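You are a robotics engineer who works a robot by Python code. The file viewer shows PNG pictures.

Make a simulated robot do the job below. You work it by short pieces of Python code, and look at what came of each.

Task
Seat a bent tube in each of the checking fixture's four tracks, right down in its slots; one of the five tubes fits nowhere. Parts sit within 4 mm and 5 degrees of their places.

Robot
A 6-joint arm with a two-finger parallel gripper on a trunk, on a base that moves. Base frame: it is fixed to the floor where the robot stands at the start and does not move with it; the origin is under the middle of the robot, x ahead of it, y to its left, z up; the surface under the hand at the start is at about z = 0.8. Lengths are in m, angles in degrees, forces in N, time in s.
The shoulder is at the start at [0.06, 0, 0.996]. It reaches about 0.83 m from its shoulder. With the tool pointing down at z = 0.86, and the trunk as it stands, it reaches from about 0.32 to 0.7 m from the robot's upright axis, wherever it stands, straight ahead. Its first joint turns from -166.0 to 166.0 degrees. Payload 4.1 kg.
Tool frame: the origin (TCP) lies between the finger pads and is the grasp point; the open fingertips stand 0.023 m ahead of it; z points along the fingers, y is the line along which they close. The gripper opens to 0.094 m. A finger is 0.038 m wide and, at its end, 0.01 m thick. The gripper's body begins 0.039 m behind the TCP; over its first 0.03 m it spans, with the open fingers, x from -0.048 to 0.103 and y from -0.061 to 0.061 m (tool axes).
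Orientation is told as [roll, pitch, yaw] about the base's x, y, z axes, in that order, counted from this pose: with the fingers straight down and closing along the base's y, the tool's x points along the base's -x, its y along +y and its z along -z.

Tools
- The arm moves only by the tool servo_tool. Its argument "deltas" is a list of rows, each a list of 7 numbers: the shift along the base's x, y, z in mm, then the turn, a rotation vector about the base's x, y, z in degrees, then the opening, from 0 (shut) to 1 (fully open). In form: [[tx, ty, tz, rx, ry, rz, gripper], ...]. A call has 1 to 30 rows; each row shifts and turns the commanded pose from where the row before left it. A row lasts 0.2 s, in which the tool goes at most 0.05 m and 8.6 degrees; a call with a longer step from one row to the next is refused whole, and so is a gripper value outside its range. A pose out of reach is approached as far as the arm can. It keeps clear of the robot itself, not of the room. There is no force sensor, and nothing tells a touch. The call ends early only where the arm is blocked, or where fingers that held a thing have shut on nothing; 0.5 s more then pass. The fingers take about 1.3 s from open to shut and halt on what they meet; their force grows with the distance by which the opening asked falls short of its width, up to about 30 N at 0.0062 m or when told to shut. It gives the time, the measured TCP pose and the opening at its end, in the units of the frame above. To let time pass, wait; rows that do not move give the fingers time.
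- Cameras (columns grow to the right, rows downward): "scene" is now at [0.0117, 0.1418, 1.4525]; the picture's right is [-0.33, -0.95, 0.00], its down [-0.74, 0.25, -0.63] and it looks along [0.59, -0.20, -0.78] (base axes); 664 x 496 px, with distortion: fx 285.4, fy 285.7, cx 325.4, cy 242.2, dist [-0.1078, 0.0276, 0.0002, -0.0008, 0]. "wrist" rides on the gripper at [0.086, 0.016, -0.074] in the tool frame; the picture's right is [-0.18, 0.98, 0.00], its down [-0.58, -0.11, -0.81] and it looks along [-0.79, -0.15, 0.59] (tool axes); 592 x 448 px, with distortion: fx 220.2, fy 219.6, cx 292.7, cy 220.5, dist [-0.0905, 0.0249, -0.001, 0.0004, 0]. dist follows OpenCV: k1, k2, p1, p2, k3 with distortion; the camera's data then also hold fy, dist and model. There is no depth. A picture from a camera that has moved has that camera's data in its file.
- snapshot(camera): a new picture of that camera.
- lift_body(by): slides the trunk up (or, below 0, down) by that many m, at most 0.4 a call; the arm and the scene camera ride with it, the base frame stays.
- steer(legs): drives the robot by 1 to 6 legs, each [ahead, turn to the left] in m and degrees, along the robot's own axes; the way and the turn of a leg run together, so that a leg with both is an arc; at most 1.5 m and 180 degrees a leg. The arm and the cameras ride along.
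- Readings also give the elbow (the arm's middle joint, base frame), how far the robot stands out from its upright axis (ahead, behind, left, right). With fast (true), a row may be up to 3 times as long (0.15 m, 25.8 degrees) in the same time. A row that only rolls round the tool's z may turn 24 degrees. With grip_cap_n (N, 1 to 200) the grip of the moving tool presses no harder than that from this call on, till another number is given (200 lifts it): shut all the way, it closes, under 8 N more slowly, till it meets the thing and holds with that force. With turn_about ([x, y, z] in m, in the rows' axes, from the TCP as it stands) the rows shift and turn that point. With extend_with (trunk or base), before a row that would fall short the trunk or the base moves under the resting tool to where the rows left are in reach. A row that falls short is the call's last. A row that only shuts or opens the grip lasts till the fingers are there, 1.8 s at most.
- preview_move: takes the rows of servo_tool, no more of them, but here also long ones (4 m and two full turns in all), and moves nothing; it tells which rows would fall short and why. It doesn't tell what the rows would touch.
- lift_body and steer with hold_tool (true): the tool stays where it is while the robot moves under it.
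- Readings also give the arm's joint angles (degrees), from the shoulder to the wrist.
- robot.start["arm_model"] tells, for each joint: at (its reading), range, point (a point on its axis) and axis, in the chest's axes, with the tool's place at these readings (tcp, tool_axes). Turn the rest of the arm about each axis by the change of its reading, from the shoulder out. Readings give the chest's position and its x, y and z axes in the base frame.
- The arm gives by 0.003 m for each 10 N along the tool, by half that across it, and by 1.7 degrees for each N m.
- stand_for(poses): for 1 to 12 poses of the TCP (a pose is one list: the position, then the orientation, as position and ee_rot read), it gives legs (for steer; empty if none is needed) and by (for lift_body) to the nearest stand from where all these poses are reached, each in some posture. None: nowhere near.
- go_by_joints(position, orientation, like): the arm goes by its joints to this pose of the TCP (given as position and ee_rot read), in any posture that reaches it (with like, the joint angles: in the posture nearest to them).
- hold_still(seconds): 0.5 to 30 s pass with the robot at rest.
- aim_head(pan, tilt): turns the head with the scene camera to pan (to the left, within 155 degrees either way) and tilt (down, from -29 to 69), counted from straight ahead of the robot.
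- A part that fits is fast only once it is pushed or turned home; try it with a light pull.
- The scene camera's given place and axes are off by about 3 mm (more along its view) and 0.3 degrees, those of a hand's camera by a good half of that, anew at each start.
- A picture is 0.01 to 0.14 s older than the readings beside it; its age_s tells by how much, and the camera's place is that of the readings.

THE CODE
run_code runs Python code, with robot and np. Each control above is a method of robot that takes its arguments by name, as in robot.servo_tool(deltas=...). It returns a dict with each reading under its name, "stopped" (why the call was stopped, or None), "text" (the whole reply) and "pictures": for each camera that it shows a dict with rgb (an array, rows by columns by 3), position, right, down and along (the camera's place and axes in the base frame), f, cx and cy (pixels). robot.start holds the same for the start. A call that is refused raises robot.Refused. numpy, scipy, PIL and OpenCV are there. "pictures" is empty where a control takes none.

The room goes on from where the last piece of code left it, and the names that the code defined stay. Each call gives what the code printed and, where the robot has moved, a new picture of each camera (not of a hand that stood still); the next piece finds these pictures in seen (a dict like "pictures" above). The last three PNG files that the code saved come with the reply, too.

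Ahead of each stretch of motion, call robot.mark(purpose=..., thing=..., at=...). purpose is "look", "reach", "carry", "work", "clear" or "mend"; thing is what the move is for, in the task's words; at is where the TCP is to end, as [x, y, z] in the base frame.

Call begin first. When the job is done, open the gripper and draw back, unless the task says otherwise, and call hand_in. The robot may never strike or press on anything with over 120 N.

Request:
begin()

```text
The code runs in /workdir/runs/start0.
time: 0.0
position: [0.4764, -0.0997, 1.1011]
ee_rot: [0.1, 0.1, 0.0]
width: 0.0939
joint angles: [13.4, 10.0, 0.0, 89.3, 0.0, 80.6, -13.4]
elbow: [0.1462, -0.0217, 1.2952]
trunk travel left (down, up): [-0.426, 0.164]
robot x, y, heading: [-0.0003, -0.0025, -0.1]
stands out: [0.525, 0.255, 0.272, 0.268]
chest position: [-0.0005, 0.0001, 0.9948]
chest axes: [[1.0, 0.0, 0.0], [0.0, 1.0, 0.0], [0.0, 0.0, 1.0]]
head pan, tilt: [-19.0, 51.2]
at 0 s; pictures: scene, wrist
```

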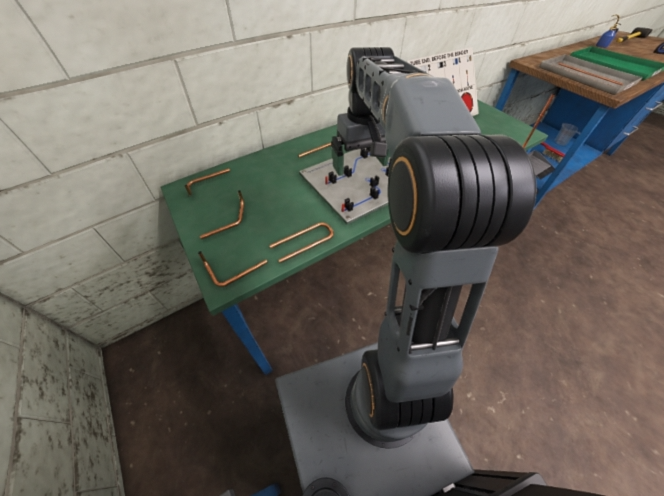

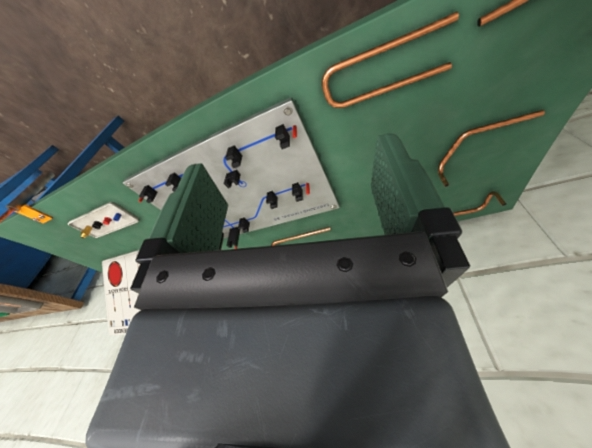

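```python
import cv2, json
from PIL import Image
s=robot.start
print(s.keys())
for k,v in s.items():
    if k not in('pictures','text'): print(k,v)
for c,p in s['pictures'].items():
    print(c,{k:v for k,v in p.items() if k!='rgb'})
def save(p,name,crop=None,sc=2):
    im=p['rgb'] if isinstance(p,dict) else p
    if crop: im=im[crop[1]:crop[3],crop[0]:crop[2]]
    im=cv2.resize(im,None,fx=sc,fy=sc,interpolation=cv2.INTER_CUBIC)
    Image.fromarray(im).save(name)
save(s['pictures']['scene'],'a.png',(150,110,420,320),5)
save(s['pictures']['wrist'],'b.png',None,2.5)
save(s['pictures']['scene'],'c.png',(390,30,560,170),6)
```

```text
dict_keys(['stopped', 'text', 'time', 'position', 'ee_rot', 'width', 'joint angles', 'elbow', 'trunk travel left (down, up)', 'robot x, y, heading', 'stands out', 'chest position', 'chest axes', 'head pan, tilt', 'pictures', 'arm_model'])
stopped None
time 0.0
position [0.4764, -0.0997, 1.1011]
ee_rot [0.1, 0.1, 0.0]
width 0.0939
joint angles [13.4, 10.0, 0.0, 89.3, 0.0, 80.6, -13.4]
elbow [0.1462, -0.0217, 1.2952]
trunk travel left (down, up) [-0.426, 0.164]
robot x, y, heading [-0.0003, -0.0025, -0.1]
stands out [0.525, 0.255, 0.272, 0.268]
chest position [-0.0005, 0.0001, 0.9948]
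chest axes [[1.0, 0.0, 0.0], [0.0, 1.0, 0.0], [0.0, 0.0, 1.0]]
head pan, tilt [-19.0, 51.2]
arm_model {'at': [13.42, 10.05, 0.0, 89.34, 0.0, 80.61, -13.42], 'range': [[-164.0, 164.0], [-84.0, 118.0], [0.0, 0.0], [2.0, 147.0], [-164.0, 164.0], [-115.0, 115.0], [-172.0, 172.0]], 'point': [[0.06, 0.0, -0.1608], [0.06, 0.0, 0.0001], [0.0759, -0.0038, 0.0923], [0.1477, -0.021, 0.3011], [0.2569, -0.047, 0.3193], [0.4767, -0.0995, 0.2819], [0.4767, -0.0995, 0.2119]], 'axis': [[0.0, 0.0, -1.0], [0.2321, 0.9727, 0.0], [0.0, 0.0, 0.0], [0.2321, 0.9727, 0.0], [0.9597, -0.229, -0.1631], [0.2321, 0.9727, 0.0], [0.0, 0.0, -1.0]], 'slides': [False, False, False, False, False, False, False], 'tcp': [0.4767, -0.0995, 0.1049], 'tool_axes': [[-1.0, -0.0001, 0.0], [-0.0001, 1.0, 0.0], [0.0, 0.0, -1.0]]}
scene {'position': array([0.0117, 0.1418, 1.4525]), 'right': array([-0.325 , -0.9457,  0.    ]), 'down': array([-0.7371,  0.2533, -0.6265]), 'along': array([ 0.5925, -0.2036, -0.7794]), 'f': 285.4, 'cx': 325.4, 'cy': 242.2, 'fy': 285.7, 'dist': array([-0.1078,  0.0276,  0.0002, -0.0008,  0.    ]), 'model': 'radial', 'age_s': 0.093}
wrist {'position': array([ 0.3902, -0.0831,  1.1757]), 'right': array([ 0.1844,  0.9828, -0.0014]), 'down': array([ 0.5818, -0.1081,  0.8061]), 'along': array([ 0.7921, -0.1494, -0.5918]), 'f': 220.2, 'cx': 292.7, 'cy': 220.5, 'fy': 219.6, 'dist': array([-0.0905,  0.0249, -0.001 ,  0.0004,  0.    ]), 'model': 'radial', 'age_s': 0.104}
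at 0 s; pictures: a.png, b.png, c.png
```

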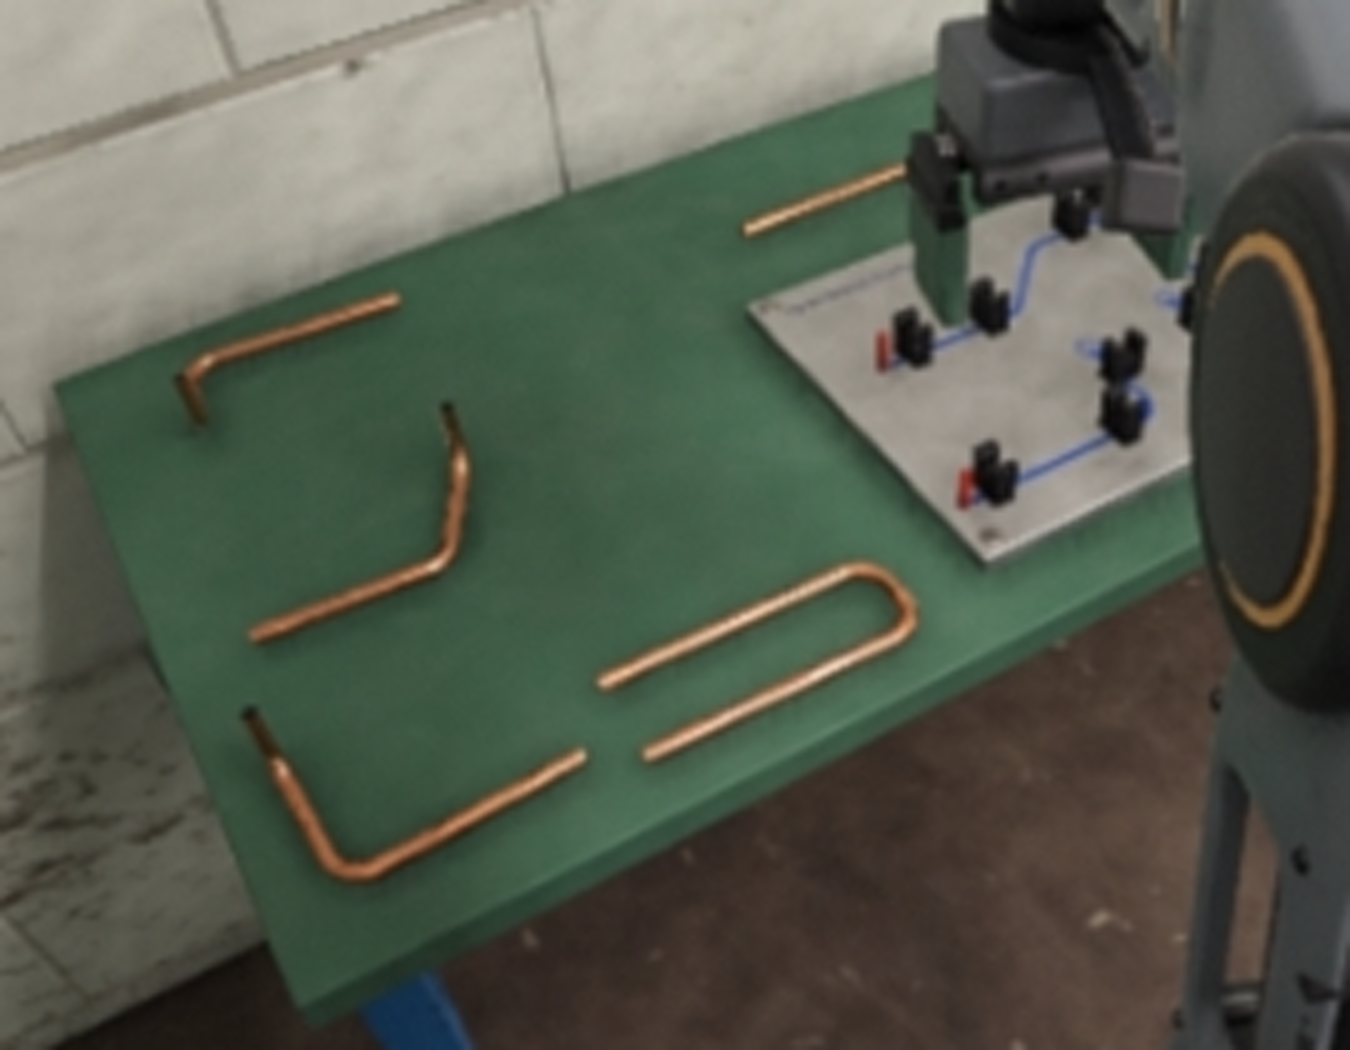

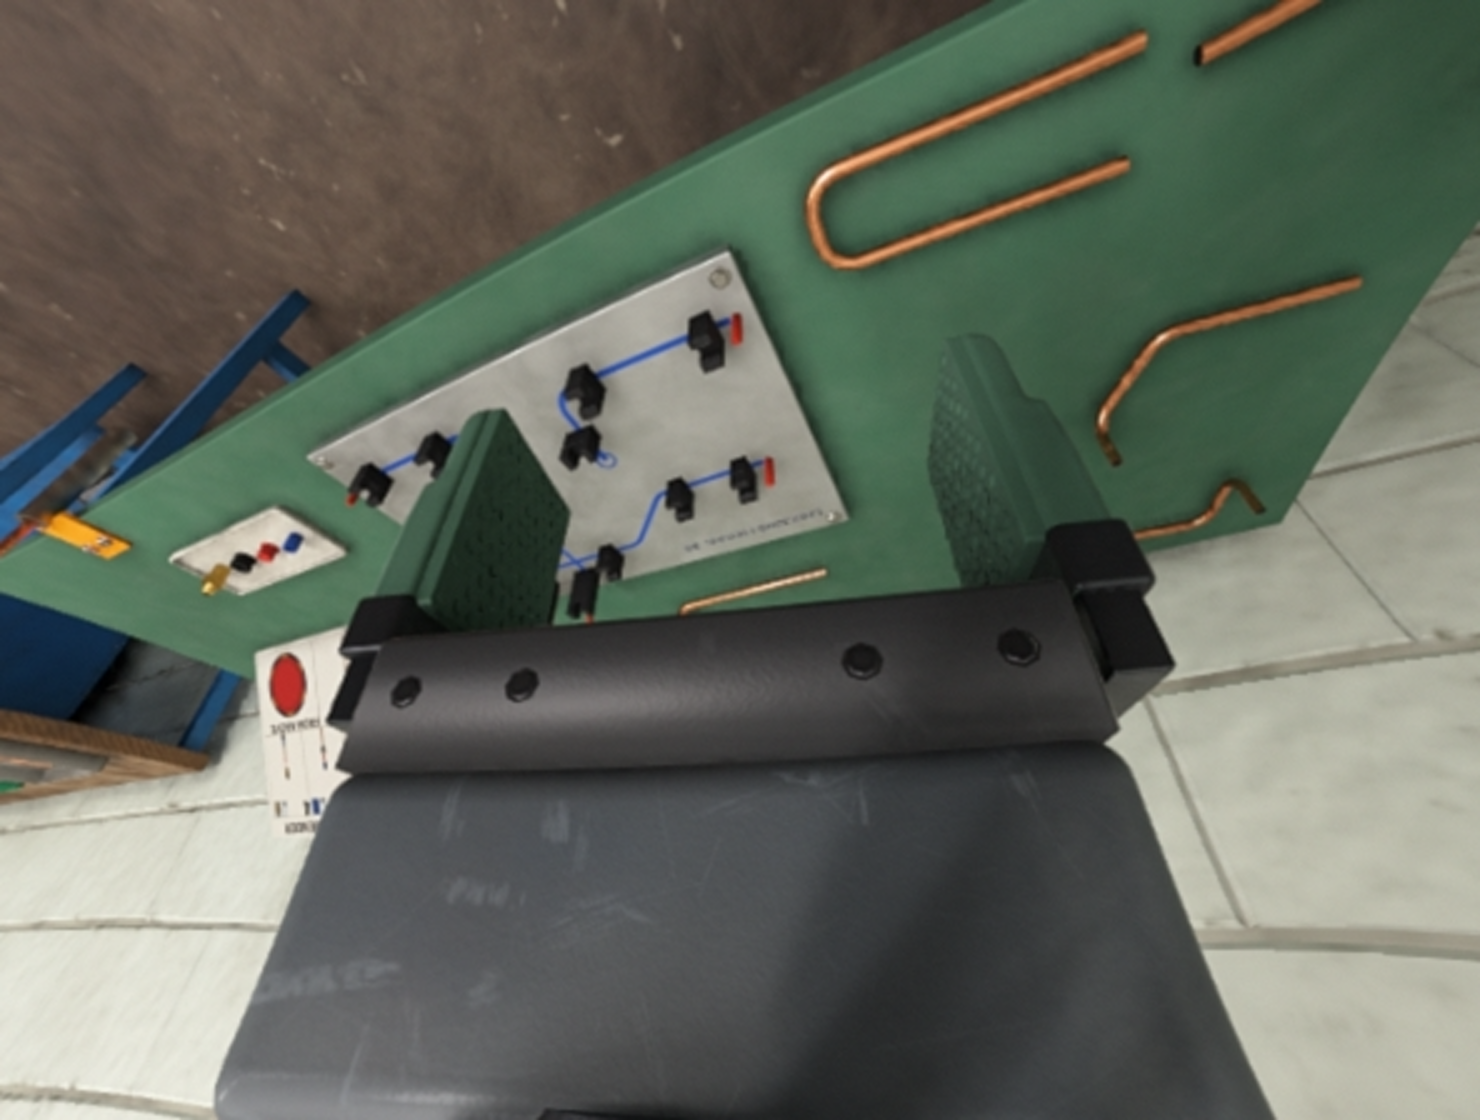

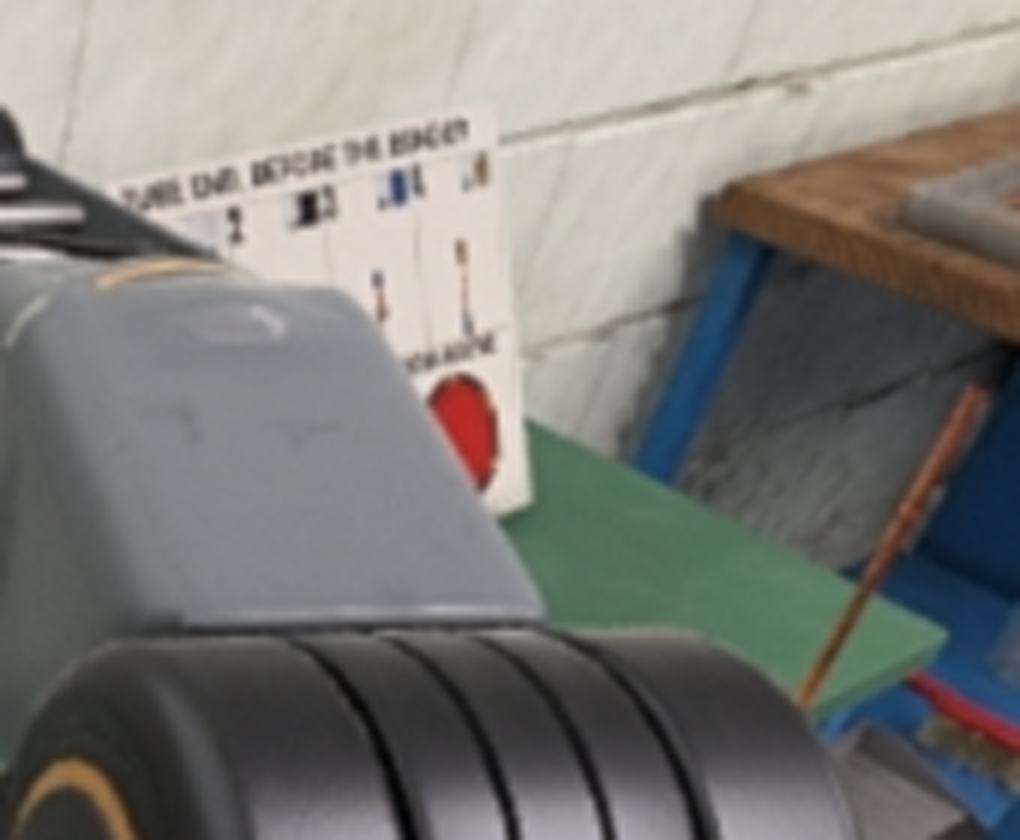

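```python
from scipy.spatial.transform import Rotation as Rot
from scipy.optimize import least_squares
def camR(p):
    R=np.array([p['right'],p['down'],p['along']],float)
    u,_,vt=np.linalg.svd(R); return u@vt
def K(p): return np.array([[p['f'],0,p['cx']],[0,p['fy'],p['cy']],[0,0,1.]])
def proj(p,X):
    X=np.atleast_2d(np.asarray(X,float))
    c=(X-np.asarray(p['position']))@camR(p).T
    z=np.maximum(c[:,2],1e-4)
    x=c[:,0]/z;y=c[:,1]/z
    k1,k2,p1,p2,k3=p['dist']; r2=x*x+y*y
    d=1+k1*r2+k2*r2*r2+k3*r2**3
    xd=x*d+2*p1*x*y+p2*(r2+2*x*x); yd=y*d+p1*(r2+2*y*y)+2*p2*x*y
    return np.stack([p['f']*xd+p['cx'],p['fy']*yd+p['cy']],1)
def ray(p,uv):
    uv=np.atleast_2d(np.asarray(uv,float))
    n=cv2.undistortPointsIter(uv.reshape(-1,1,2),K(p),np.asarray(p['dist'],float),None,None,(cv2.TERM_CRITERIA_COUNT|cv2.TERM_CRITERIA_EPS,100,1e-9)).reshape(-1,2)
    d=np.c_[n,np.ones(len(n))]@camR(p)
    return d/np.linalg.norm(d,axis=1,keepdims=True)
def onz(p,uv,z):
    d=ray(p,uv);o=np.asarray(p['position'])
    return o+d*((z-o[2])/d[:,2])[:,None]
def tri(obs):
    A=np.zeros((3,3));b=np.zeros(3)
    for p,uv in obs:
        d=ray(p,uv)[0];M=np.eye(3)-np.outer(d,d);A+=M;b+=M@np.asarray(p['position'])
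    X=np.linalg.solve(A,b)
    return X,[np.round(proj(p,X)[0]-uv,2) for p,uv in obs]
def ortho(p,z,xr,yr,res=0.0005,grid=0.05,name=None):
    # picture up=+x, left=+y
    xs=np.arange(xr[1],xr[0],-res);ys=np.arange(yr[1],yr[0],-res)
    Y,X=np.meshgrid(ys,xs)
    uv=proj(p,np.stack([X.ravel(),Y.ravel(),np.full(X.size,z)],1)).astype(np.float32)
    im=cv2.remap(p['rgb'],uv[:,0].reshape(X.shape),uv[:,1].reshape(X.shape),cv2.INTER_CUBIC)
    if grid:
        ov=im.copy()
        for x in np.arange(np.ceil(xr[0]/grid)*grid,xr[1],grid):
            r=int(round((xr[1]-x)/res));cv2.line(ov,(0,r),(im.shape[1],r),(255,255,0),1);cv2.putText(im,'%.2f'%x,(2,r-2),0,0.5,(255,255,0),1);cv2.putText(ov,'%.2f'%x,(2,r-2),0,0.5,(255,255,0),1)
        for y in np.arange(np.ceil(yr[0]/grid)*grid,yr[1],grid):
            c=int(round((yr[1]-y)/res));cv2.line(ov,(c,0),(c,im.shape[0]),(255,255,0),1);cv2.putText(im,'%.2f'%y,(c+2,14),0,0.5,(255,255,0),1);cv2.putText(ov,'%.2f'%y,(c+2,14),0,0.5,(255,255,0),1)
        im=cv2.addWeighted(im,0.7,ov,0.3,0)
    if name: Image.fromarray(im).save(name)
    return im
S0=s['pictures']['scene'];W0=s['pictures']['wrist']
# plate corners, tube ends
def sc(u,v): return np.array([150+(u+.5)/5-.5,110+(v+.5)/5-.5])
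def wr(u,v): return np.array([(u+.5)/2.5-.5,(v+.5)/2.5-.5])
for n,a,b in [('corner near-left',sc(985,560),wr(729,250)),('far-left',sc(749,305),wr(848,518)),('screw',sc(990,535),wr(720,278)),('U end1',sc(646,755),wr(1146,41)),('U end2',sc(601,684),wr(1128,164)),('L end',sc(583,755),wr(1199,56)),('45 end',sc(252,636),wr(1360,284)),('far end',sc(745,231),wr(826,573)),('45 top',sc(447,407),wr(1117,463)),('farleft top',sc(182,379),wr(1260,511))]:
    print(n,tri([(S0,a),(W0,b)]))
ortho(S0,0.8,(0.3,0.9),(-0.35,0.5),0.0007,name='a.png');
ortho(W0,0.8,(0.3,0.9),(-0.55,0.45),0.0007,name='b.png');
```

```text
corner near-left (array([ 0.55242785, -0.11458992,  0.8119793 ]), [array([0.62, 0.24]), array([1.09, 0.65])])
far-left (array([ 0.84912077, -0.04588965,  0.8070134 ]), [array([0.14, 0.43]), array([0.13, 0.61])])
screw (array([ 0.5681258 , -0.12381927,  0.81545637]), [array([0.57, 0.23]), array([1. , 0.6])])
U end1 (array([0.48331817, 0.11642398, 0.80639225]), [array([-0.07, -0.06]), array([-0.11, -0.19])])
U end2 (array([0.54192369, 0.12961872, 0.80469337]), [array([-0.06, -0.06]), array([-0.08, -0.14])])
L end (array([0.49626844, 0.14929742, 0.80304159]), [array([0.15, 0.14]), array([0.21, 0.39])])
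45 end (array([0.64740908, 0.32374962, 0.80582622]), [array([-0.2 , -0.35]), array([-0.17, -0.64])])
far end (array([ 0.96705227, -0.07359216,  0.79189842]), [array([-0.03, -0.25]), array([-0.  , -0.31])])
45 top (array([0.76021753, 0.17836029, 0.84972816]), [array([-0.04, -0.11]), array([-0.03, -0.17])])
farleft top (array([0.85116831, 0.34516913, 0.85087899]), [array([-0.08, -0.29]), array([-0.04, -0.41])])
at 0 s; pictures: a.png, b.png
```

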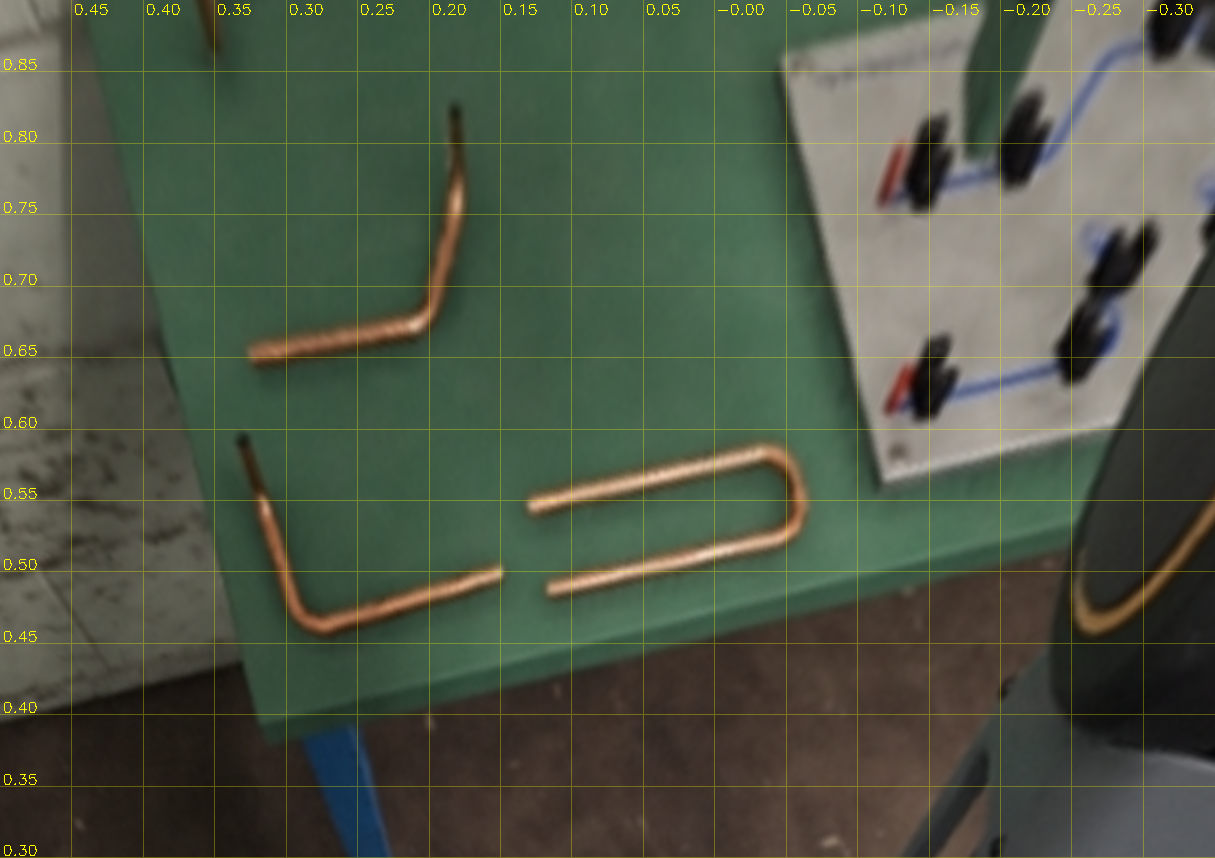

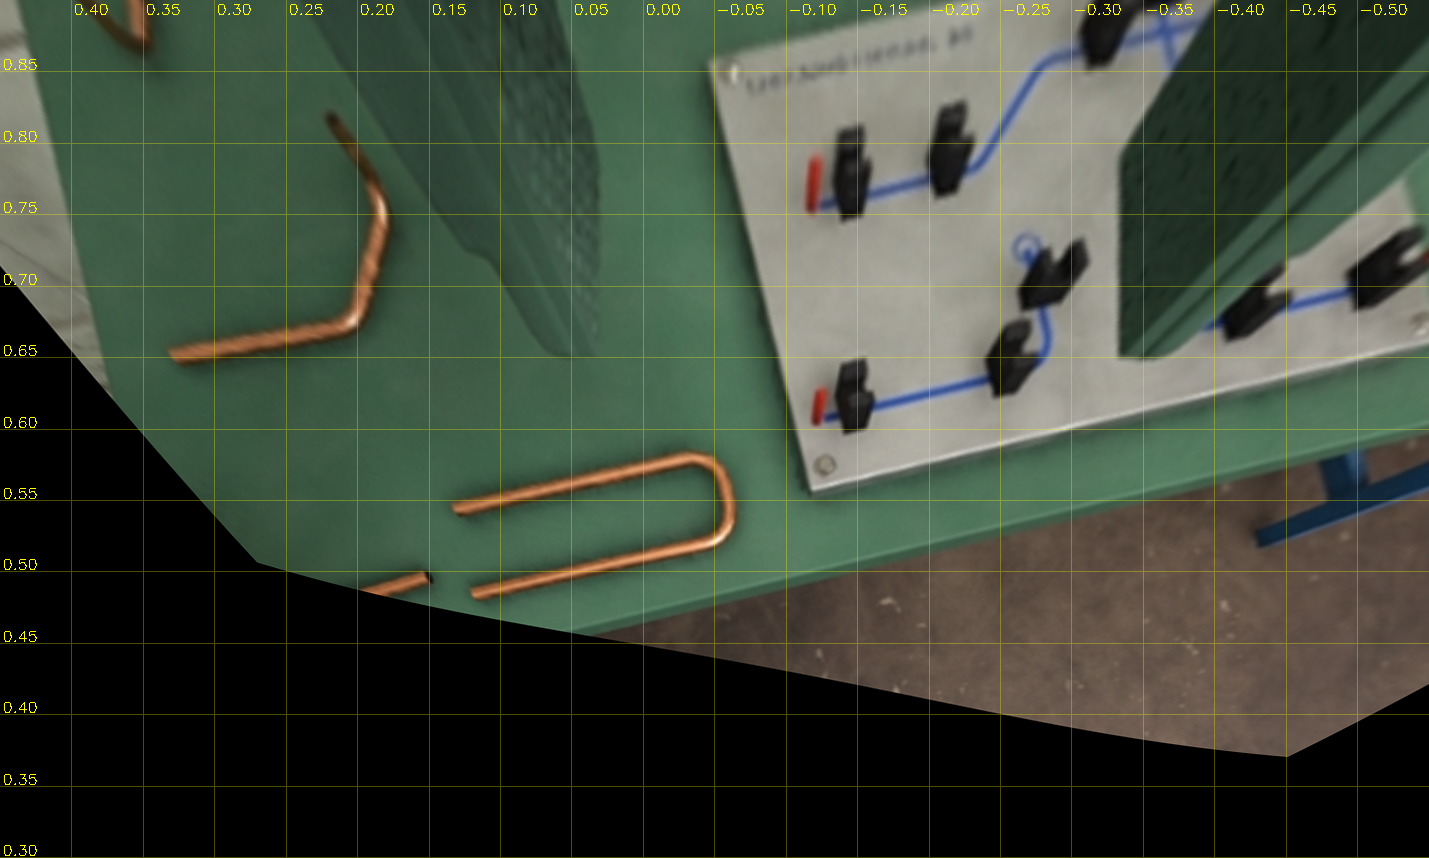

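```python
ortho(S0,0.805,(-0.1,1.2),(-0.8,0.6),0.001,grid=0.1,name='a.png');
ortho(W0,0.81,(0.4,1.2),(-1.0,0.5),0.001,grid=0.1,name='b.png');
for z in (0.3,0.6,0.7,0.8,0.83): print(z,onz(S0,[(277,378),(378,345),(473,472),(300,490),(385,400)],z).round(3).tolist())
print(onz(S0,[(267,372)],0))
```

```text
0.3 [[0.319, 0.232, 0.3], [0.31, -0.188, 0.3], [-0.196, -0.306, 0.3], [-0.044, 0.246, 0.3], [0.112, -0.125, 0.3]]
0.6 [[0.239, 0.208, 0.6], [0.233, -0.102, 0.6], [-0.142, -0.189, 0.6], [-0.03, 0.219, 0.6], [0.086, -0.056, 0.6]]
0.7 [[0.212, 0.2, 0.7], [0.207, -0.073, 0.7], [-0.124, -0.15, 0.7], [-0.025, 0.21, 0.7], [0.077, -0.032, 0.7]]
0.8 [[0.186, 0.193, 0.8], [0.181, -0.045, 0.8], [-0.106, -0.112, 0.8], [-0.02, 0.201, 0.8], [0.069, -0.009, 0.8]]
0.83 [[0.178, 0.19, 0.83], [0.173, -0.036, 0.83], [-0.1, -0.1, 0.83], [-0.018, 0.198, 0.83], [0.066, -0.002, 0.83]]
[[0.44138505 0.29489007 0.        ]]
at 0 s; pictures: a.png, b.png
```

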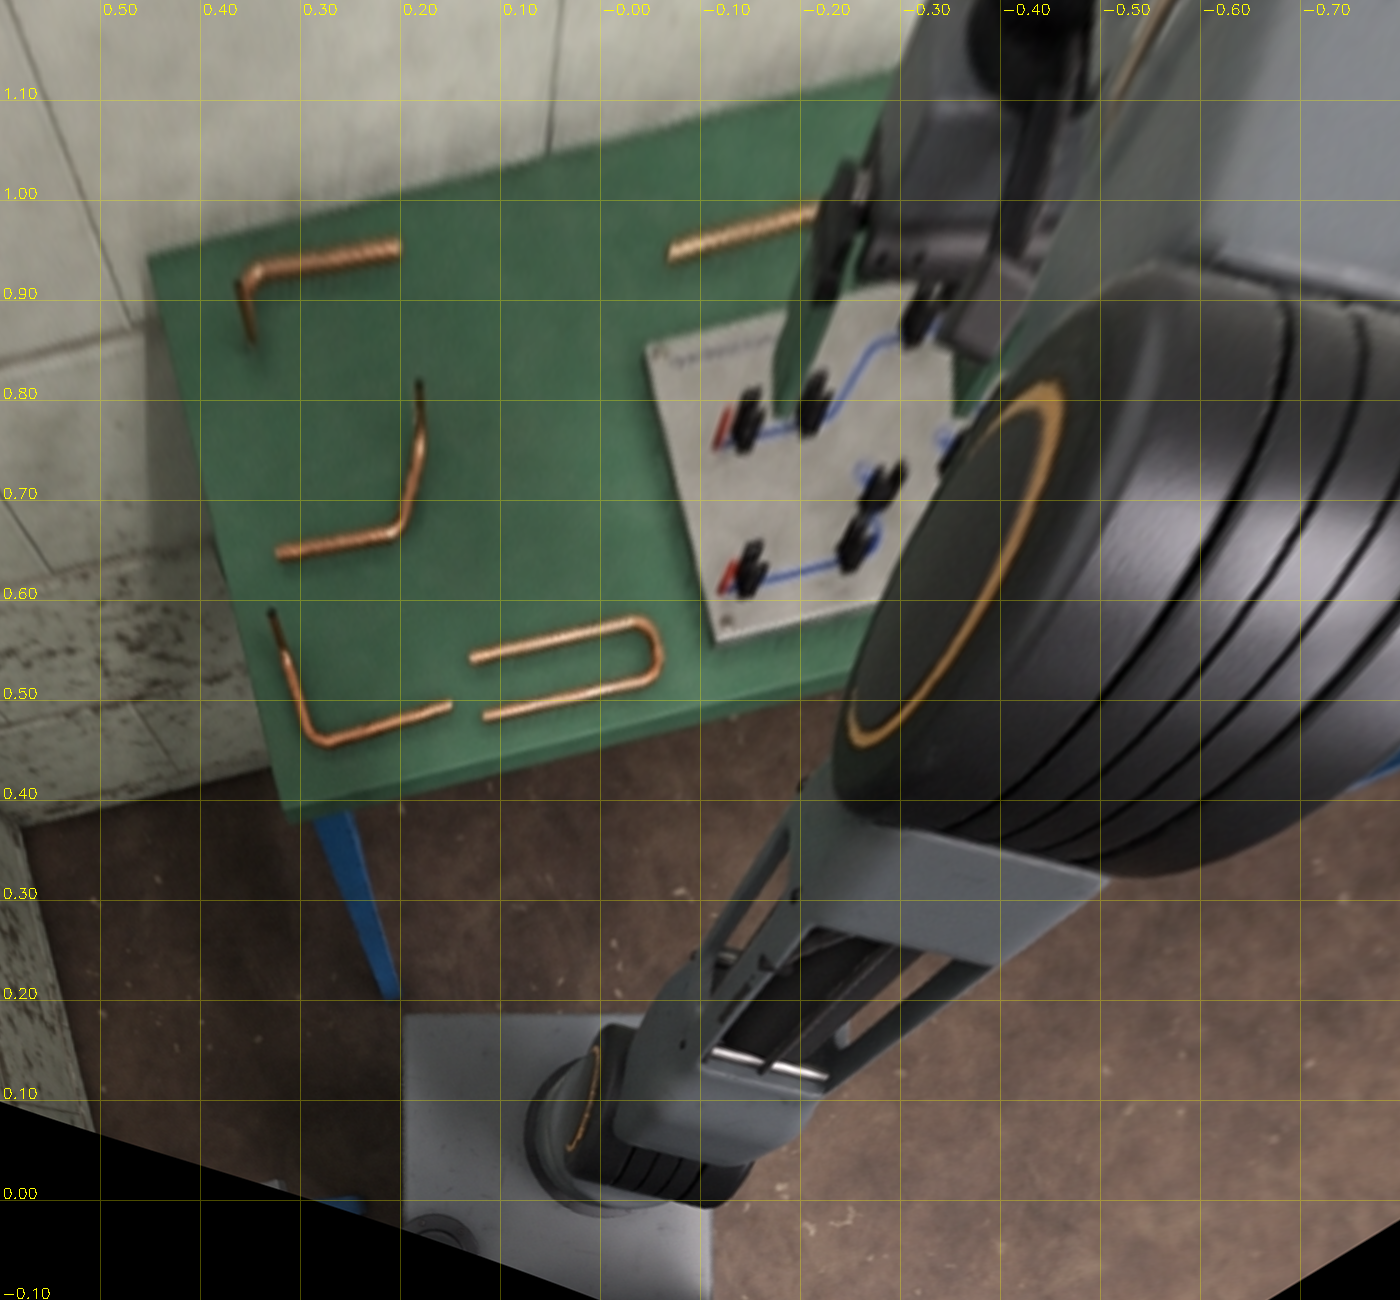

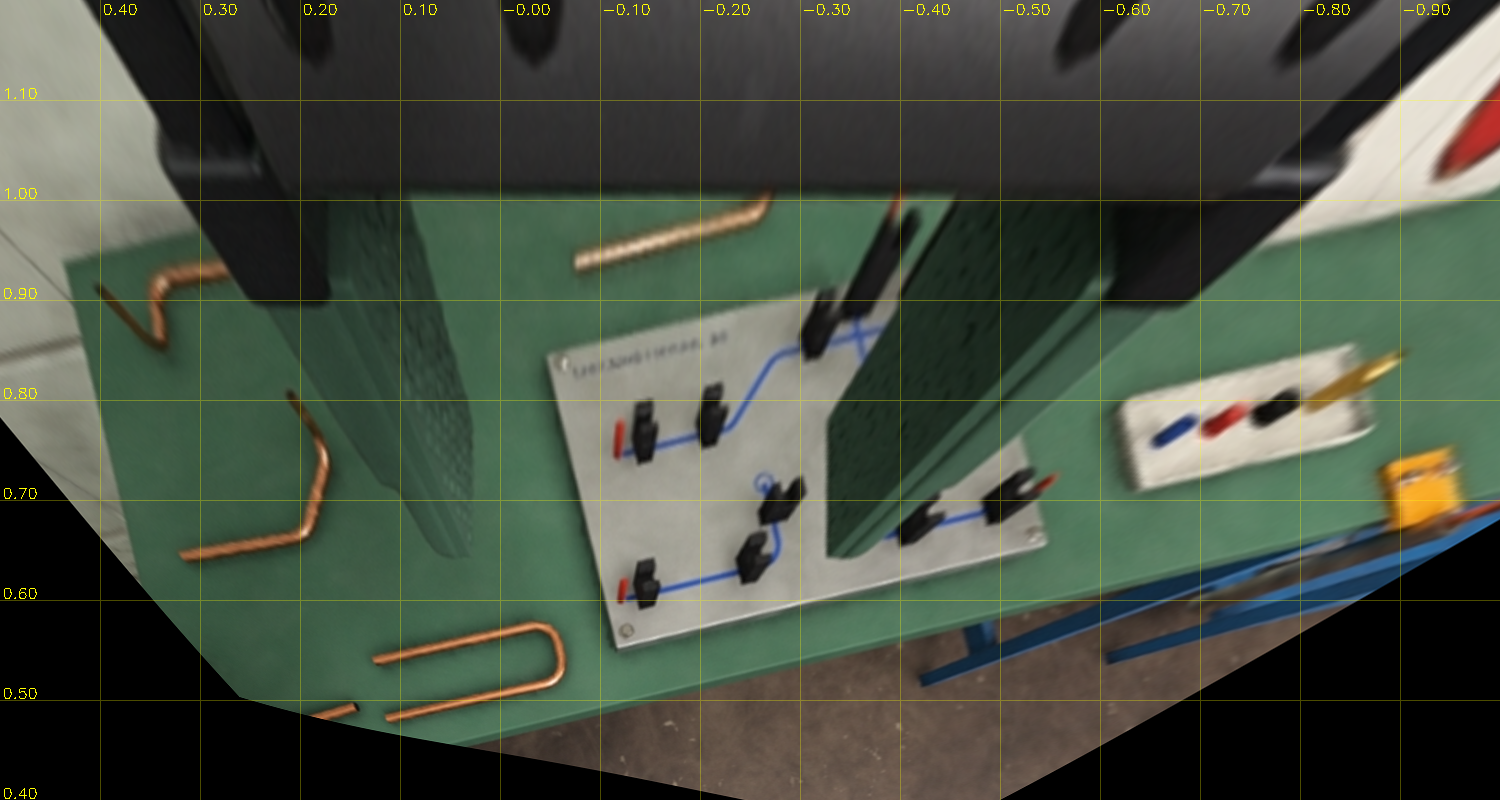

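```python
print('wall floor',onz(S0,[(104,345),(150,324),(200,301)],0).round(3))
print('left wall floor',onz(S0,[(104,350),(115,420),(125,490)],0).round(3))
print('table',onz(S0,[sc(54,385),sc(930,72),sc(303,1005),sc(1195,510)],0.8).round(3))
print('legs wrist',onz(W0,[wr(297,293),wr(135,368),wr(272,352)],0).round(3))
P={'C':[0.944,0.26,0.824,0,0,101],'C2':[0.944,0.26,0.824,0,0,-79],'E':[0.975,-0.19,0.824,0,0,103],'A':[0.476,0.22,0.824,0,0,106],'D':[0.56,0.03,0.824,0,0,103],'t1':[0.62,-0.19,0.85,0,0,-77],'t2':[0.68,-0.45,0.85,0,0,103],'t3':[0.8,-0.25,0.85,0,0,103],'t4':[0.85,-0.38,0.88,0,0,13]}
for k,v in P.items():
    r=robot.stand_for(poses=[v]); print(k,r['text'])
print(robot.stand_for(poses=list(P.values()))['text'])
print(robot.stand_for(poses=[P[k] for k in ('A','t2','D','t4','E','t3')])['text'])
print(robot.stand_for(poses=[P[k] for k in ('C','t1')])['text'])
save(S0,'a.png',(80,240,520,496),3)
```

```text
wall floor [[0.834 1.112 0.   ]
 [0.883 0.865 0.   ]
 [0.941 0.581 0.   ]]
left wall floor [[0.805 1.109 0.   ]
 [0.437 1.02  0.   ]
 [0.155 0.957 0.   ]]
table [[ 0.948  0.455  0.8  ]
 [ 1.141 -0.295  0.8  ]
 [ 0.394  0.316  0.8  ]
 [ 0.561 -0.263  0.8  ]]
legs wrist [[ 0.796 -1.176  0.   ]
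 [ 0.874 -1.776  0.   ]
 [ 0.913 -1.366  0.   ]]
C legs: [[0.45, 0.0], [0.0, 15.0]]
by: 0.1
C2 legs: [[0.45, 0.0], [0.0, 15.0]]
by: 0.1
E legs: [[0.0, -9.5], [0.4562, 0.0], [0.0, 9.5]]
by: -0.2
A legs: []
by: 0.0
D legs: []
by: 0.0
t1 legs: [[0.075, 0.0]]
by: 0.0
t2 legs: [[0.0, -33.7], [0.2704, 0.0], [0.0, 33.7]]
by: 0.0
t3 legs: [[0.0, -33.7], [0.2704, 0.0], [0.0, 33.7]]
by: 0.0
t4 legs: [[0.0, -36.9], [0.375, 0.0], [0.0, 36.9]]
by: 0.1
legs: None
by: None
legs: [[0.0, -18.4], [0.4743, 0.0], [0.0, 18.4]]
by: -0.2
legs: [[0.45, 0.0], [0.0, 15.0]]
by: -0.2
at 0 s; pictures: scene, wrist, a.png
```

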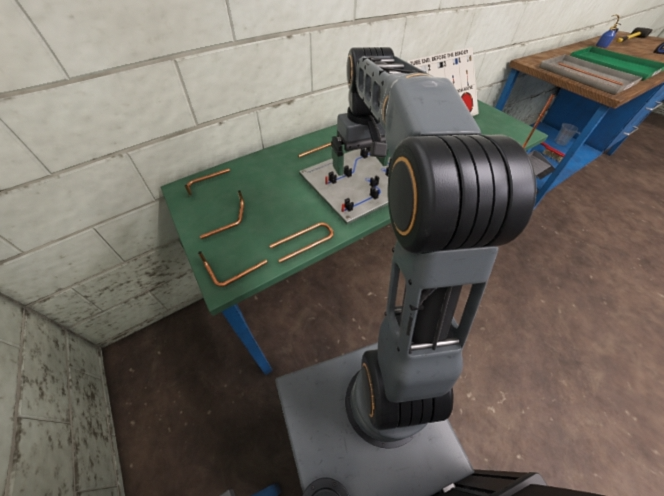

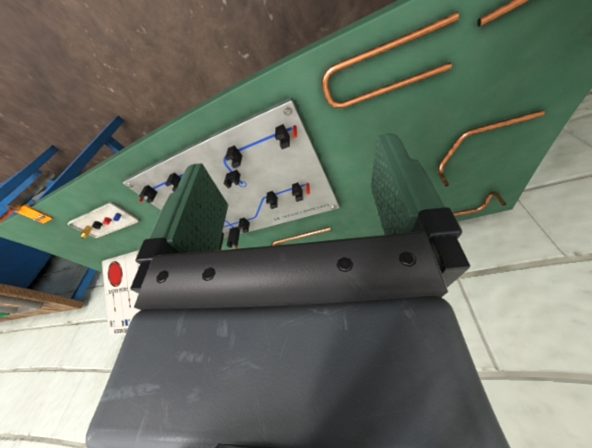

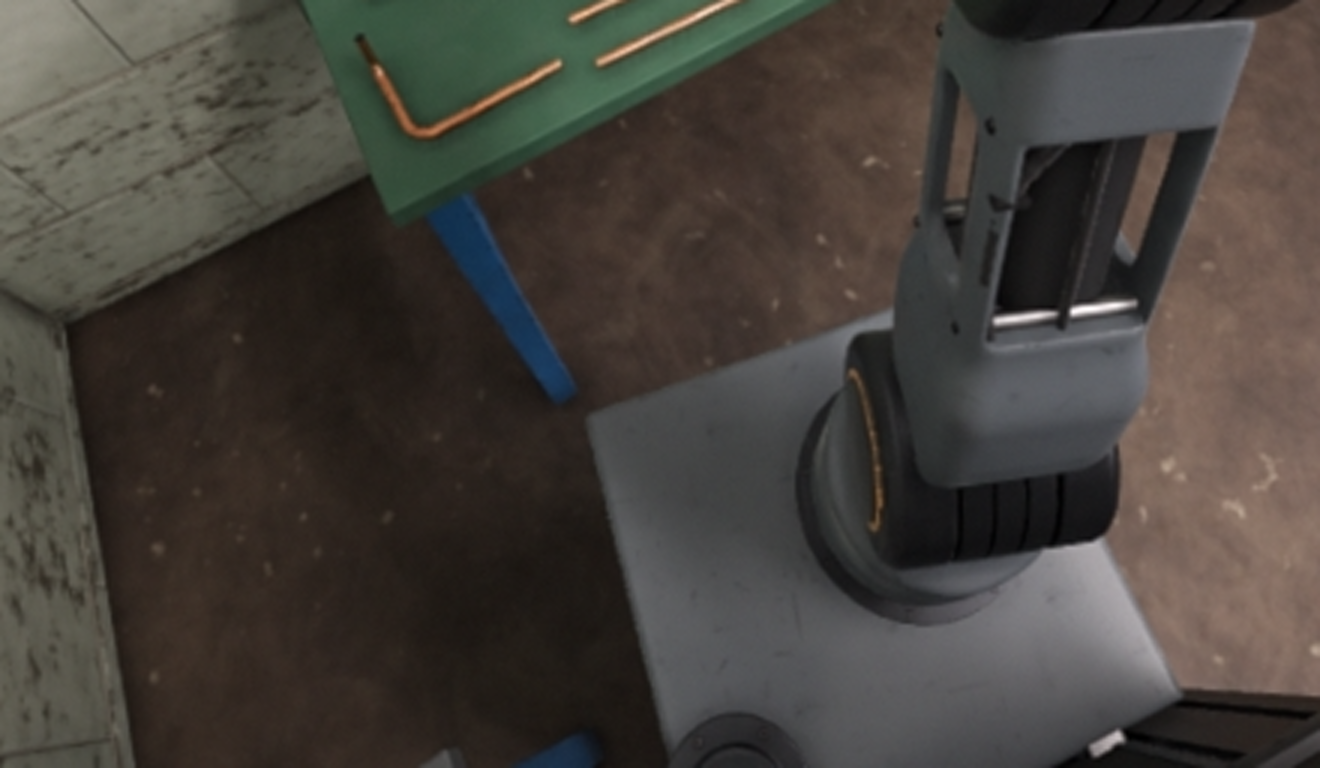

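```python
R0=np.diag([-1.,1,-1])
def Rtool(e): return Rot.from_euler('xyz',e,degrees=True).as_matrix()@R0
last=s; grip=1.0; LOG=[]
def show(r):
    print({k:r[k] for k in ('time','position','ee_rot','width','joint angles','robot x, y, heading','chest position','stopped') if k in r})
def plan(way,e,g=None,v=0.04,w=7.5,start=None,rot_span=(0,1),g_span=(0,1),rnd=0.03,nmin=2):
    st=start or last
    p0=np.array(st['position']);pts=[p0]+[np.array(x,float) for x in np.atleast_2d(way)]
    path=[pts[0]]
    for i in range(1,len(pts)-1):
        a,b,c=pts[i-1:i+2];la=np.linalg.norm(b-a);lc=np.linalg.norm(c-b)
        q0=b+(a-b)/la*min(rnd,la/2);q1=b+(c-b)/lc*min(rnd,lc/2)
        for t in np.linspace(0,1,12): path.append((1-t)**2*q0+2*t*(1-t)*b+t*t*q1)
    path.append(pts[-1]);path=np.array(path)
    L=np.r_[0,np.cumsum(np.linalg.norm(np.diff(path,axis=0),axis=1))]
    rv=(Rot.from_euler('xyz',e,degrees=True)*Rot.from_euler('xyz',st['ee_rot'],degrees=True).inv()).as_rotvec(degrees=True)
    e0=np.array(st['ee_rot'],float); e0[2]=st.get('yaw_unwrapped',e0[2]); e=np.array(e,float)
    g1=grip if g is None else g
    for n in range(nmin,200):
        t=(np.arange(n)+.5);vel=np.minimum(1,np.minimum(t,n-t)/2.5);u=np.r_[0,np.cumsum(vel)]/vel.sum()
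        Pp=np.stack([np.interp(u*L[-1],L,path[:,k]) for k in range(3)],1)
        ur=np.clip((u-rot_span[0])/(rot_span[1]-rot_span[0]),0,1)
        Rs=Rot.from_euler('xyz',e0+(e-e0)*ur[:,None],degrees=True)
        dr=(Rs[1:]*Rs[:-1].inv()).as_rotvec(degrees=True);dp=np.diff(Pp,axis=0)
        if np.linalg.norm(dp,axis=1).max()<=v and np.linalg.norm(dr,axis=1).max()<=w: break
    ug=np.clip((u[1:]-g_span[0])/(g_span[1]-g_span[0]),0,1)
    return np.c_[dp*1000,dr,grip+(g1-grip)*ug]
def run(rows,**kw):
    global last,grip
    rows=np.array(rows,float)
    for i in range(0,len(rows),30):
        r=robot.servo_tool(deltas=rows[i:i+30].tolist(),**kw);last=r;grip=float(rows[i:i+30][-1,6]);LOG.append(r)
        if r['stopped']: print('STOP',r['text']);break
    show(last);return last
def prev(rows):
    print(len(rows),robot.preview_move(deltas=np.array(rows)[:30].tolist())['text'])
def snap(cam,n=6):
    ps=[robot.snapshot(camera=cam) for i in range(n)]
    p=dict(ps[-1]['pictures'][cam]);p['rgb']=np.mean([q['pictures'][cam]['rgb'].astype(float) for q in ps],0).round().astype(np.uint8)
    p['tcp']=np.array(ps[-1].get('position',last['position']));p['rot']=np.array(ps[-1].get('ee_rot',last['ee_rot']))
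    return p
S0=snap('scene');W0=snap('wrist')
print(robot.snapshot(camera='wrist').keys())
rows=plan([[0.478,0.21,0.93]],[0,0,106],g=0.45)
prev(rows)
robot.mark(purpose='reach',thing='bent tube (near L)',at=[0.478,0.21,0.825])
run(rows)
S1=snap('scene');W1=snap('wrist')
save(S1,'a.png',(280,110,460,240),7);save(W1,'b.png',None,2.5)
```

```text
dict_keys(['stopped', 'text', 'taken', 'pictures'])
17 every row is in reach
{'time': 3.9, 'position': [0.4787, 0.2098, 0.9298], 'ee_rot': [-0.2, 0.0, 105.9], 'width': 0.042, 'joint angles': [-26.6, 25.4, 0.0, 98.0, -0.1, 56.3, -79.2], 'robot x, y, heading': [-0.0003, -0.0025, -0.1], 'chest position': [-0.0004, 0.0003, 0.9948], 'stopped': None}
at 4 s; pictures: scene, wrist, a.png, b.png
```

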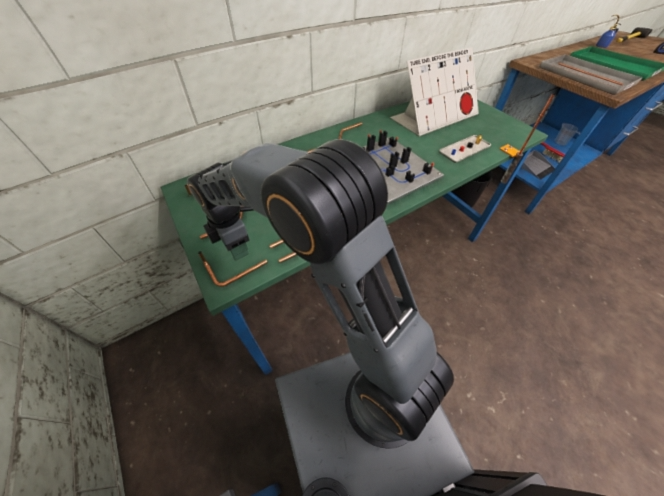

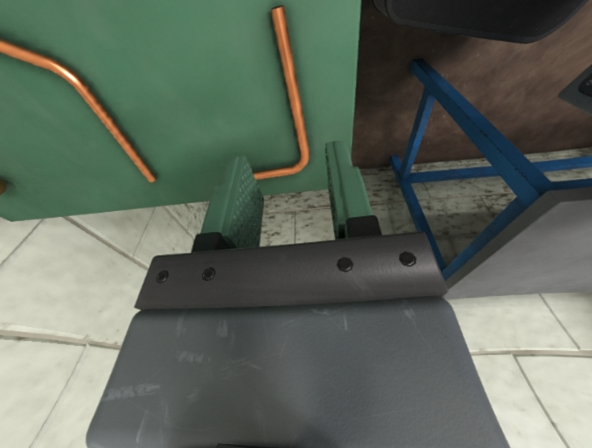

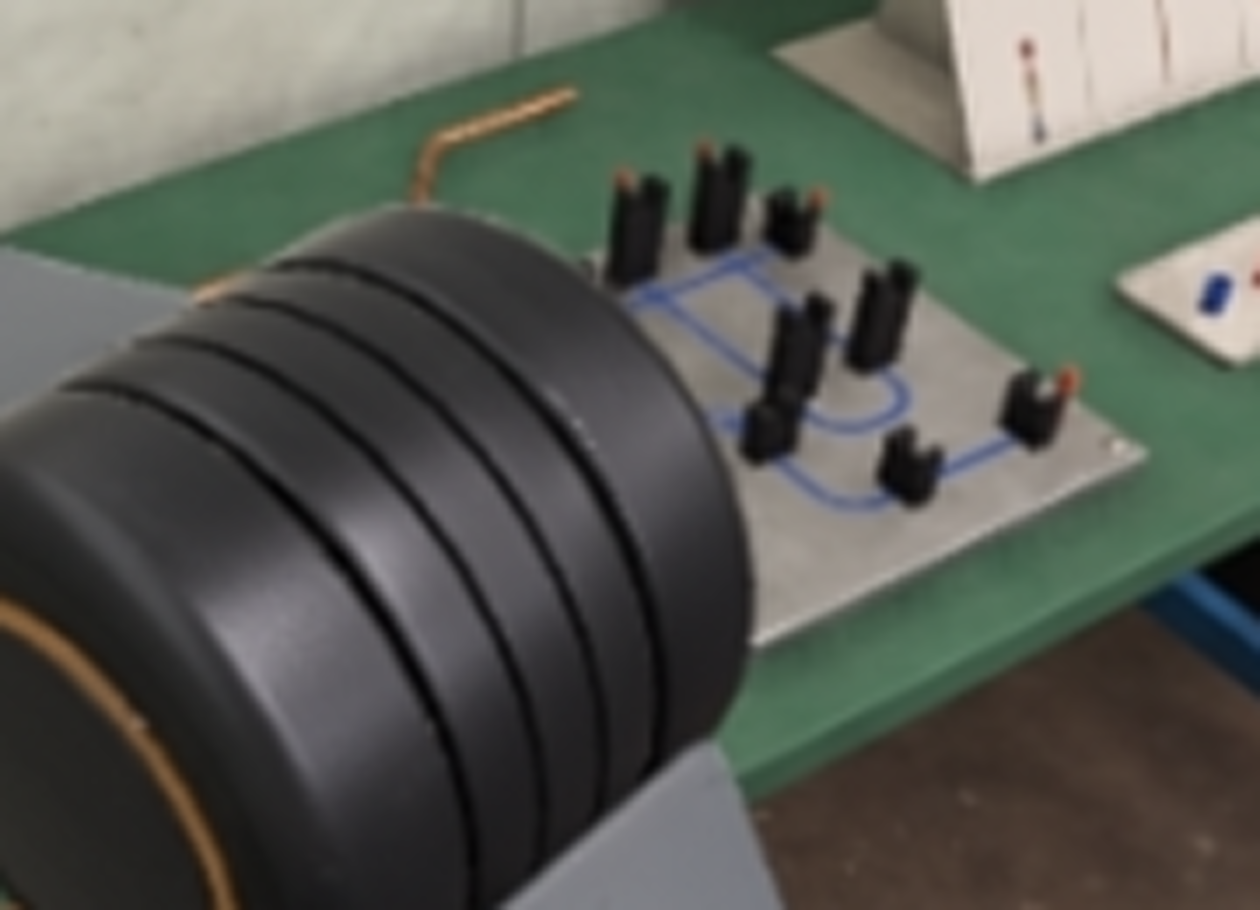

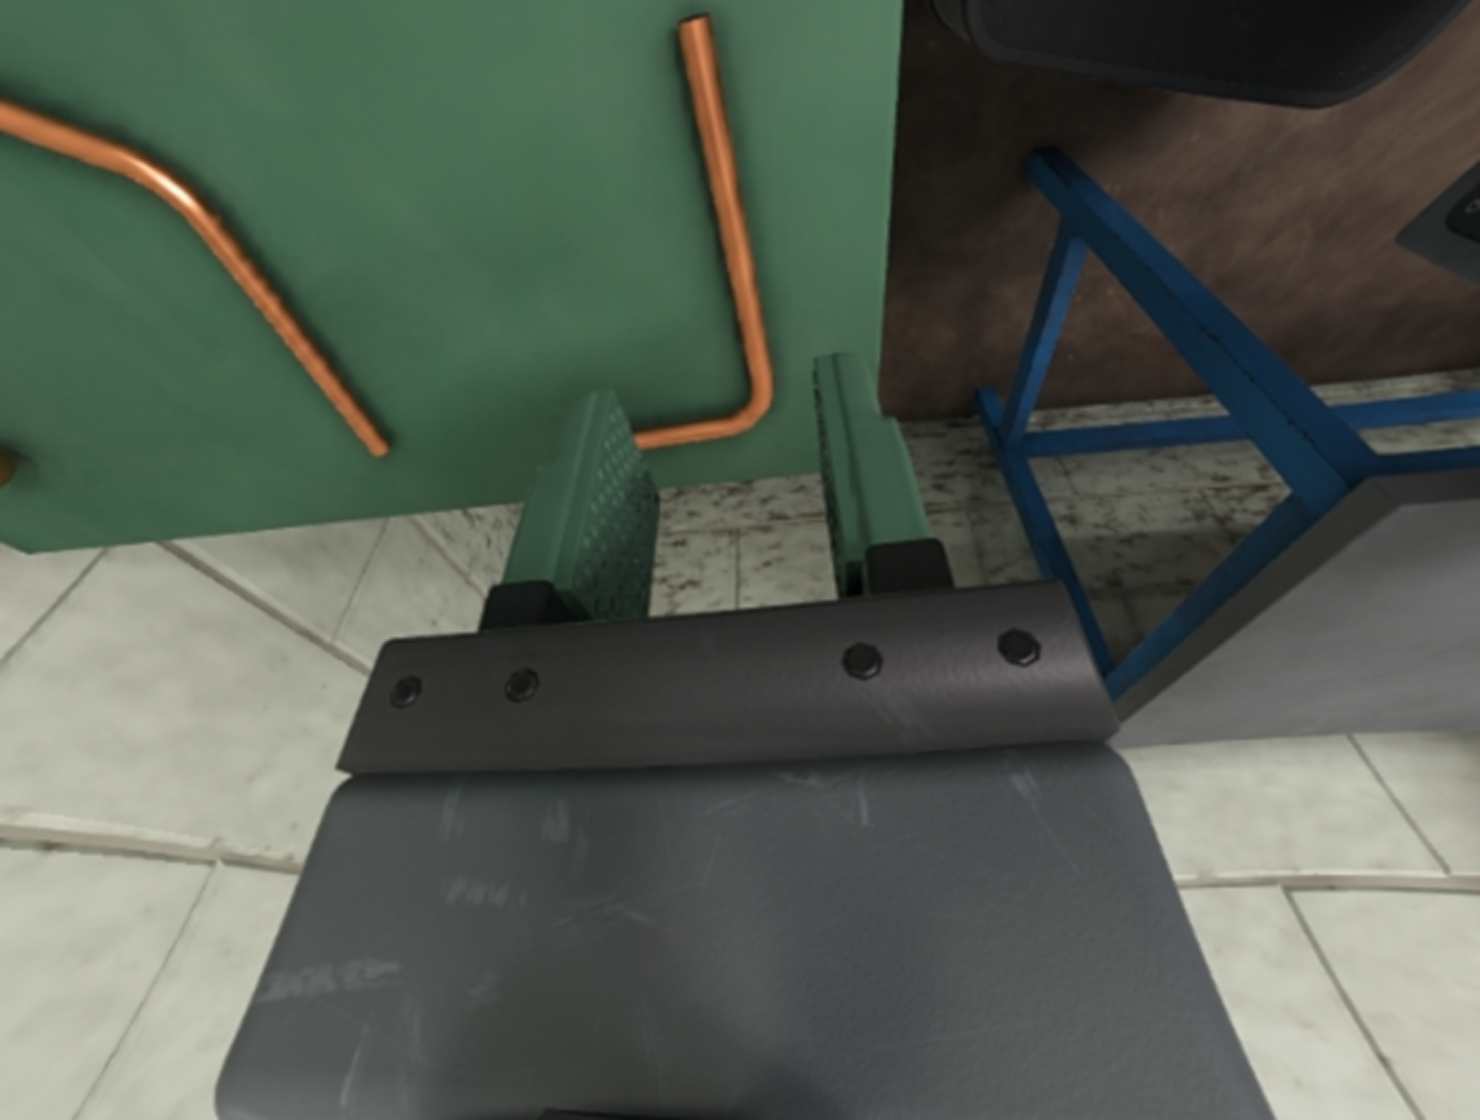

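```python
print(proj(W1,[[0.178,0.19,0.834],[0.178,0.1,0.834],[0.06,0,0.834]])*2.5)
a=ortho(S1,0.81,(0.55,1.15),(-0.6,-0.02),0.0005,name='a.png')
ortho(W1,0.804,(0.38,0.8),(0.1,0.42),0.0003,grid=0.02,name='b.png');
def wr(u,v): return np.array([(u+.5)/2.5-.5,(v+.5)/2.5-.5])
print(tri([(W0,wr(1199,56)),(W1,wr(694,20))]))
print(tri([(W0,wr(1360,284)),(W1,wr(382,451))]))
print(tri([(W0,wr(1281,522)),(W1,wr(28,552))]))
im=W1['rgb'][0:130,340:592].astype(float);im=(255*(im/255)**0.5).astype(np.uint8);save(im,'c.png',None,5)
```

```text
[[ 1.63161557e+03  3.11598143e+02]
 [ 5.07701022e+03 -1.31023381e+03]
 [ 6.36085524e+06 -2.68333180e+06]]
(array([0.4969846 , 0.15151651, 0.7987443 ]), [array([ 0.03, -0.04]), array([-0.05, -0.04])])
(array([0.65089796, 0.32831682, 0.80256899]), [array([-0.07, -0.07]), array([-0.07,  0.11])])
(array([0.95558612, 0.45475282, 0.7975444 ]), [array([0.03, 0.01]), array([-0.01, -0.04])])
at 4 s; pictures: a.png, b.png, c.png
```

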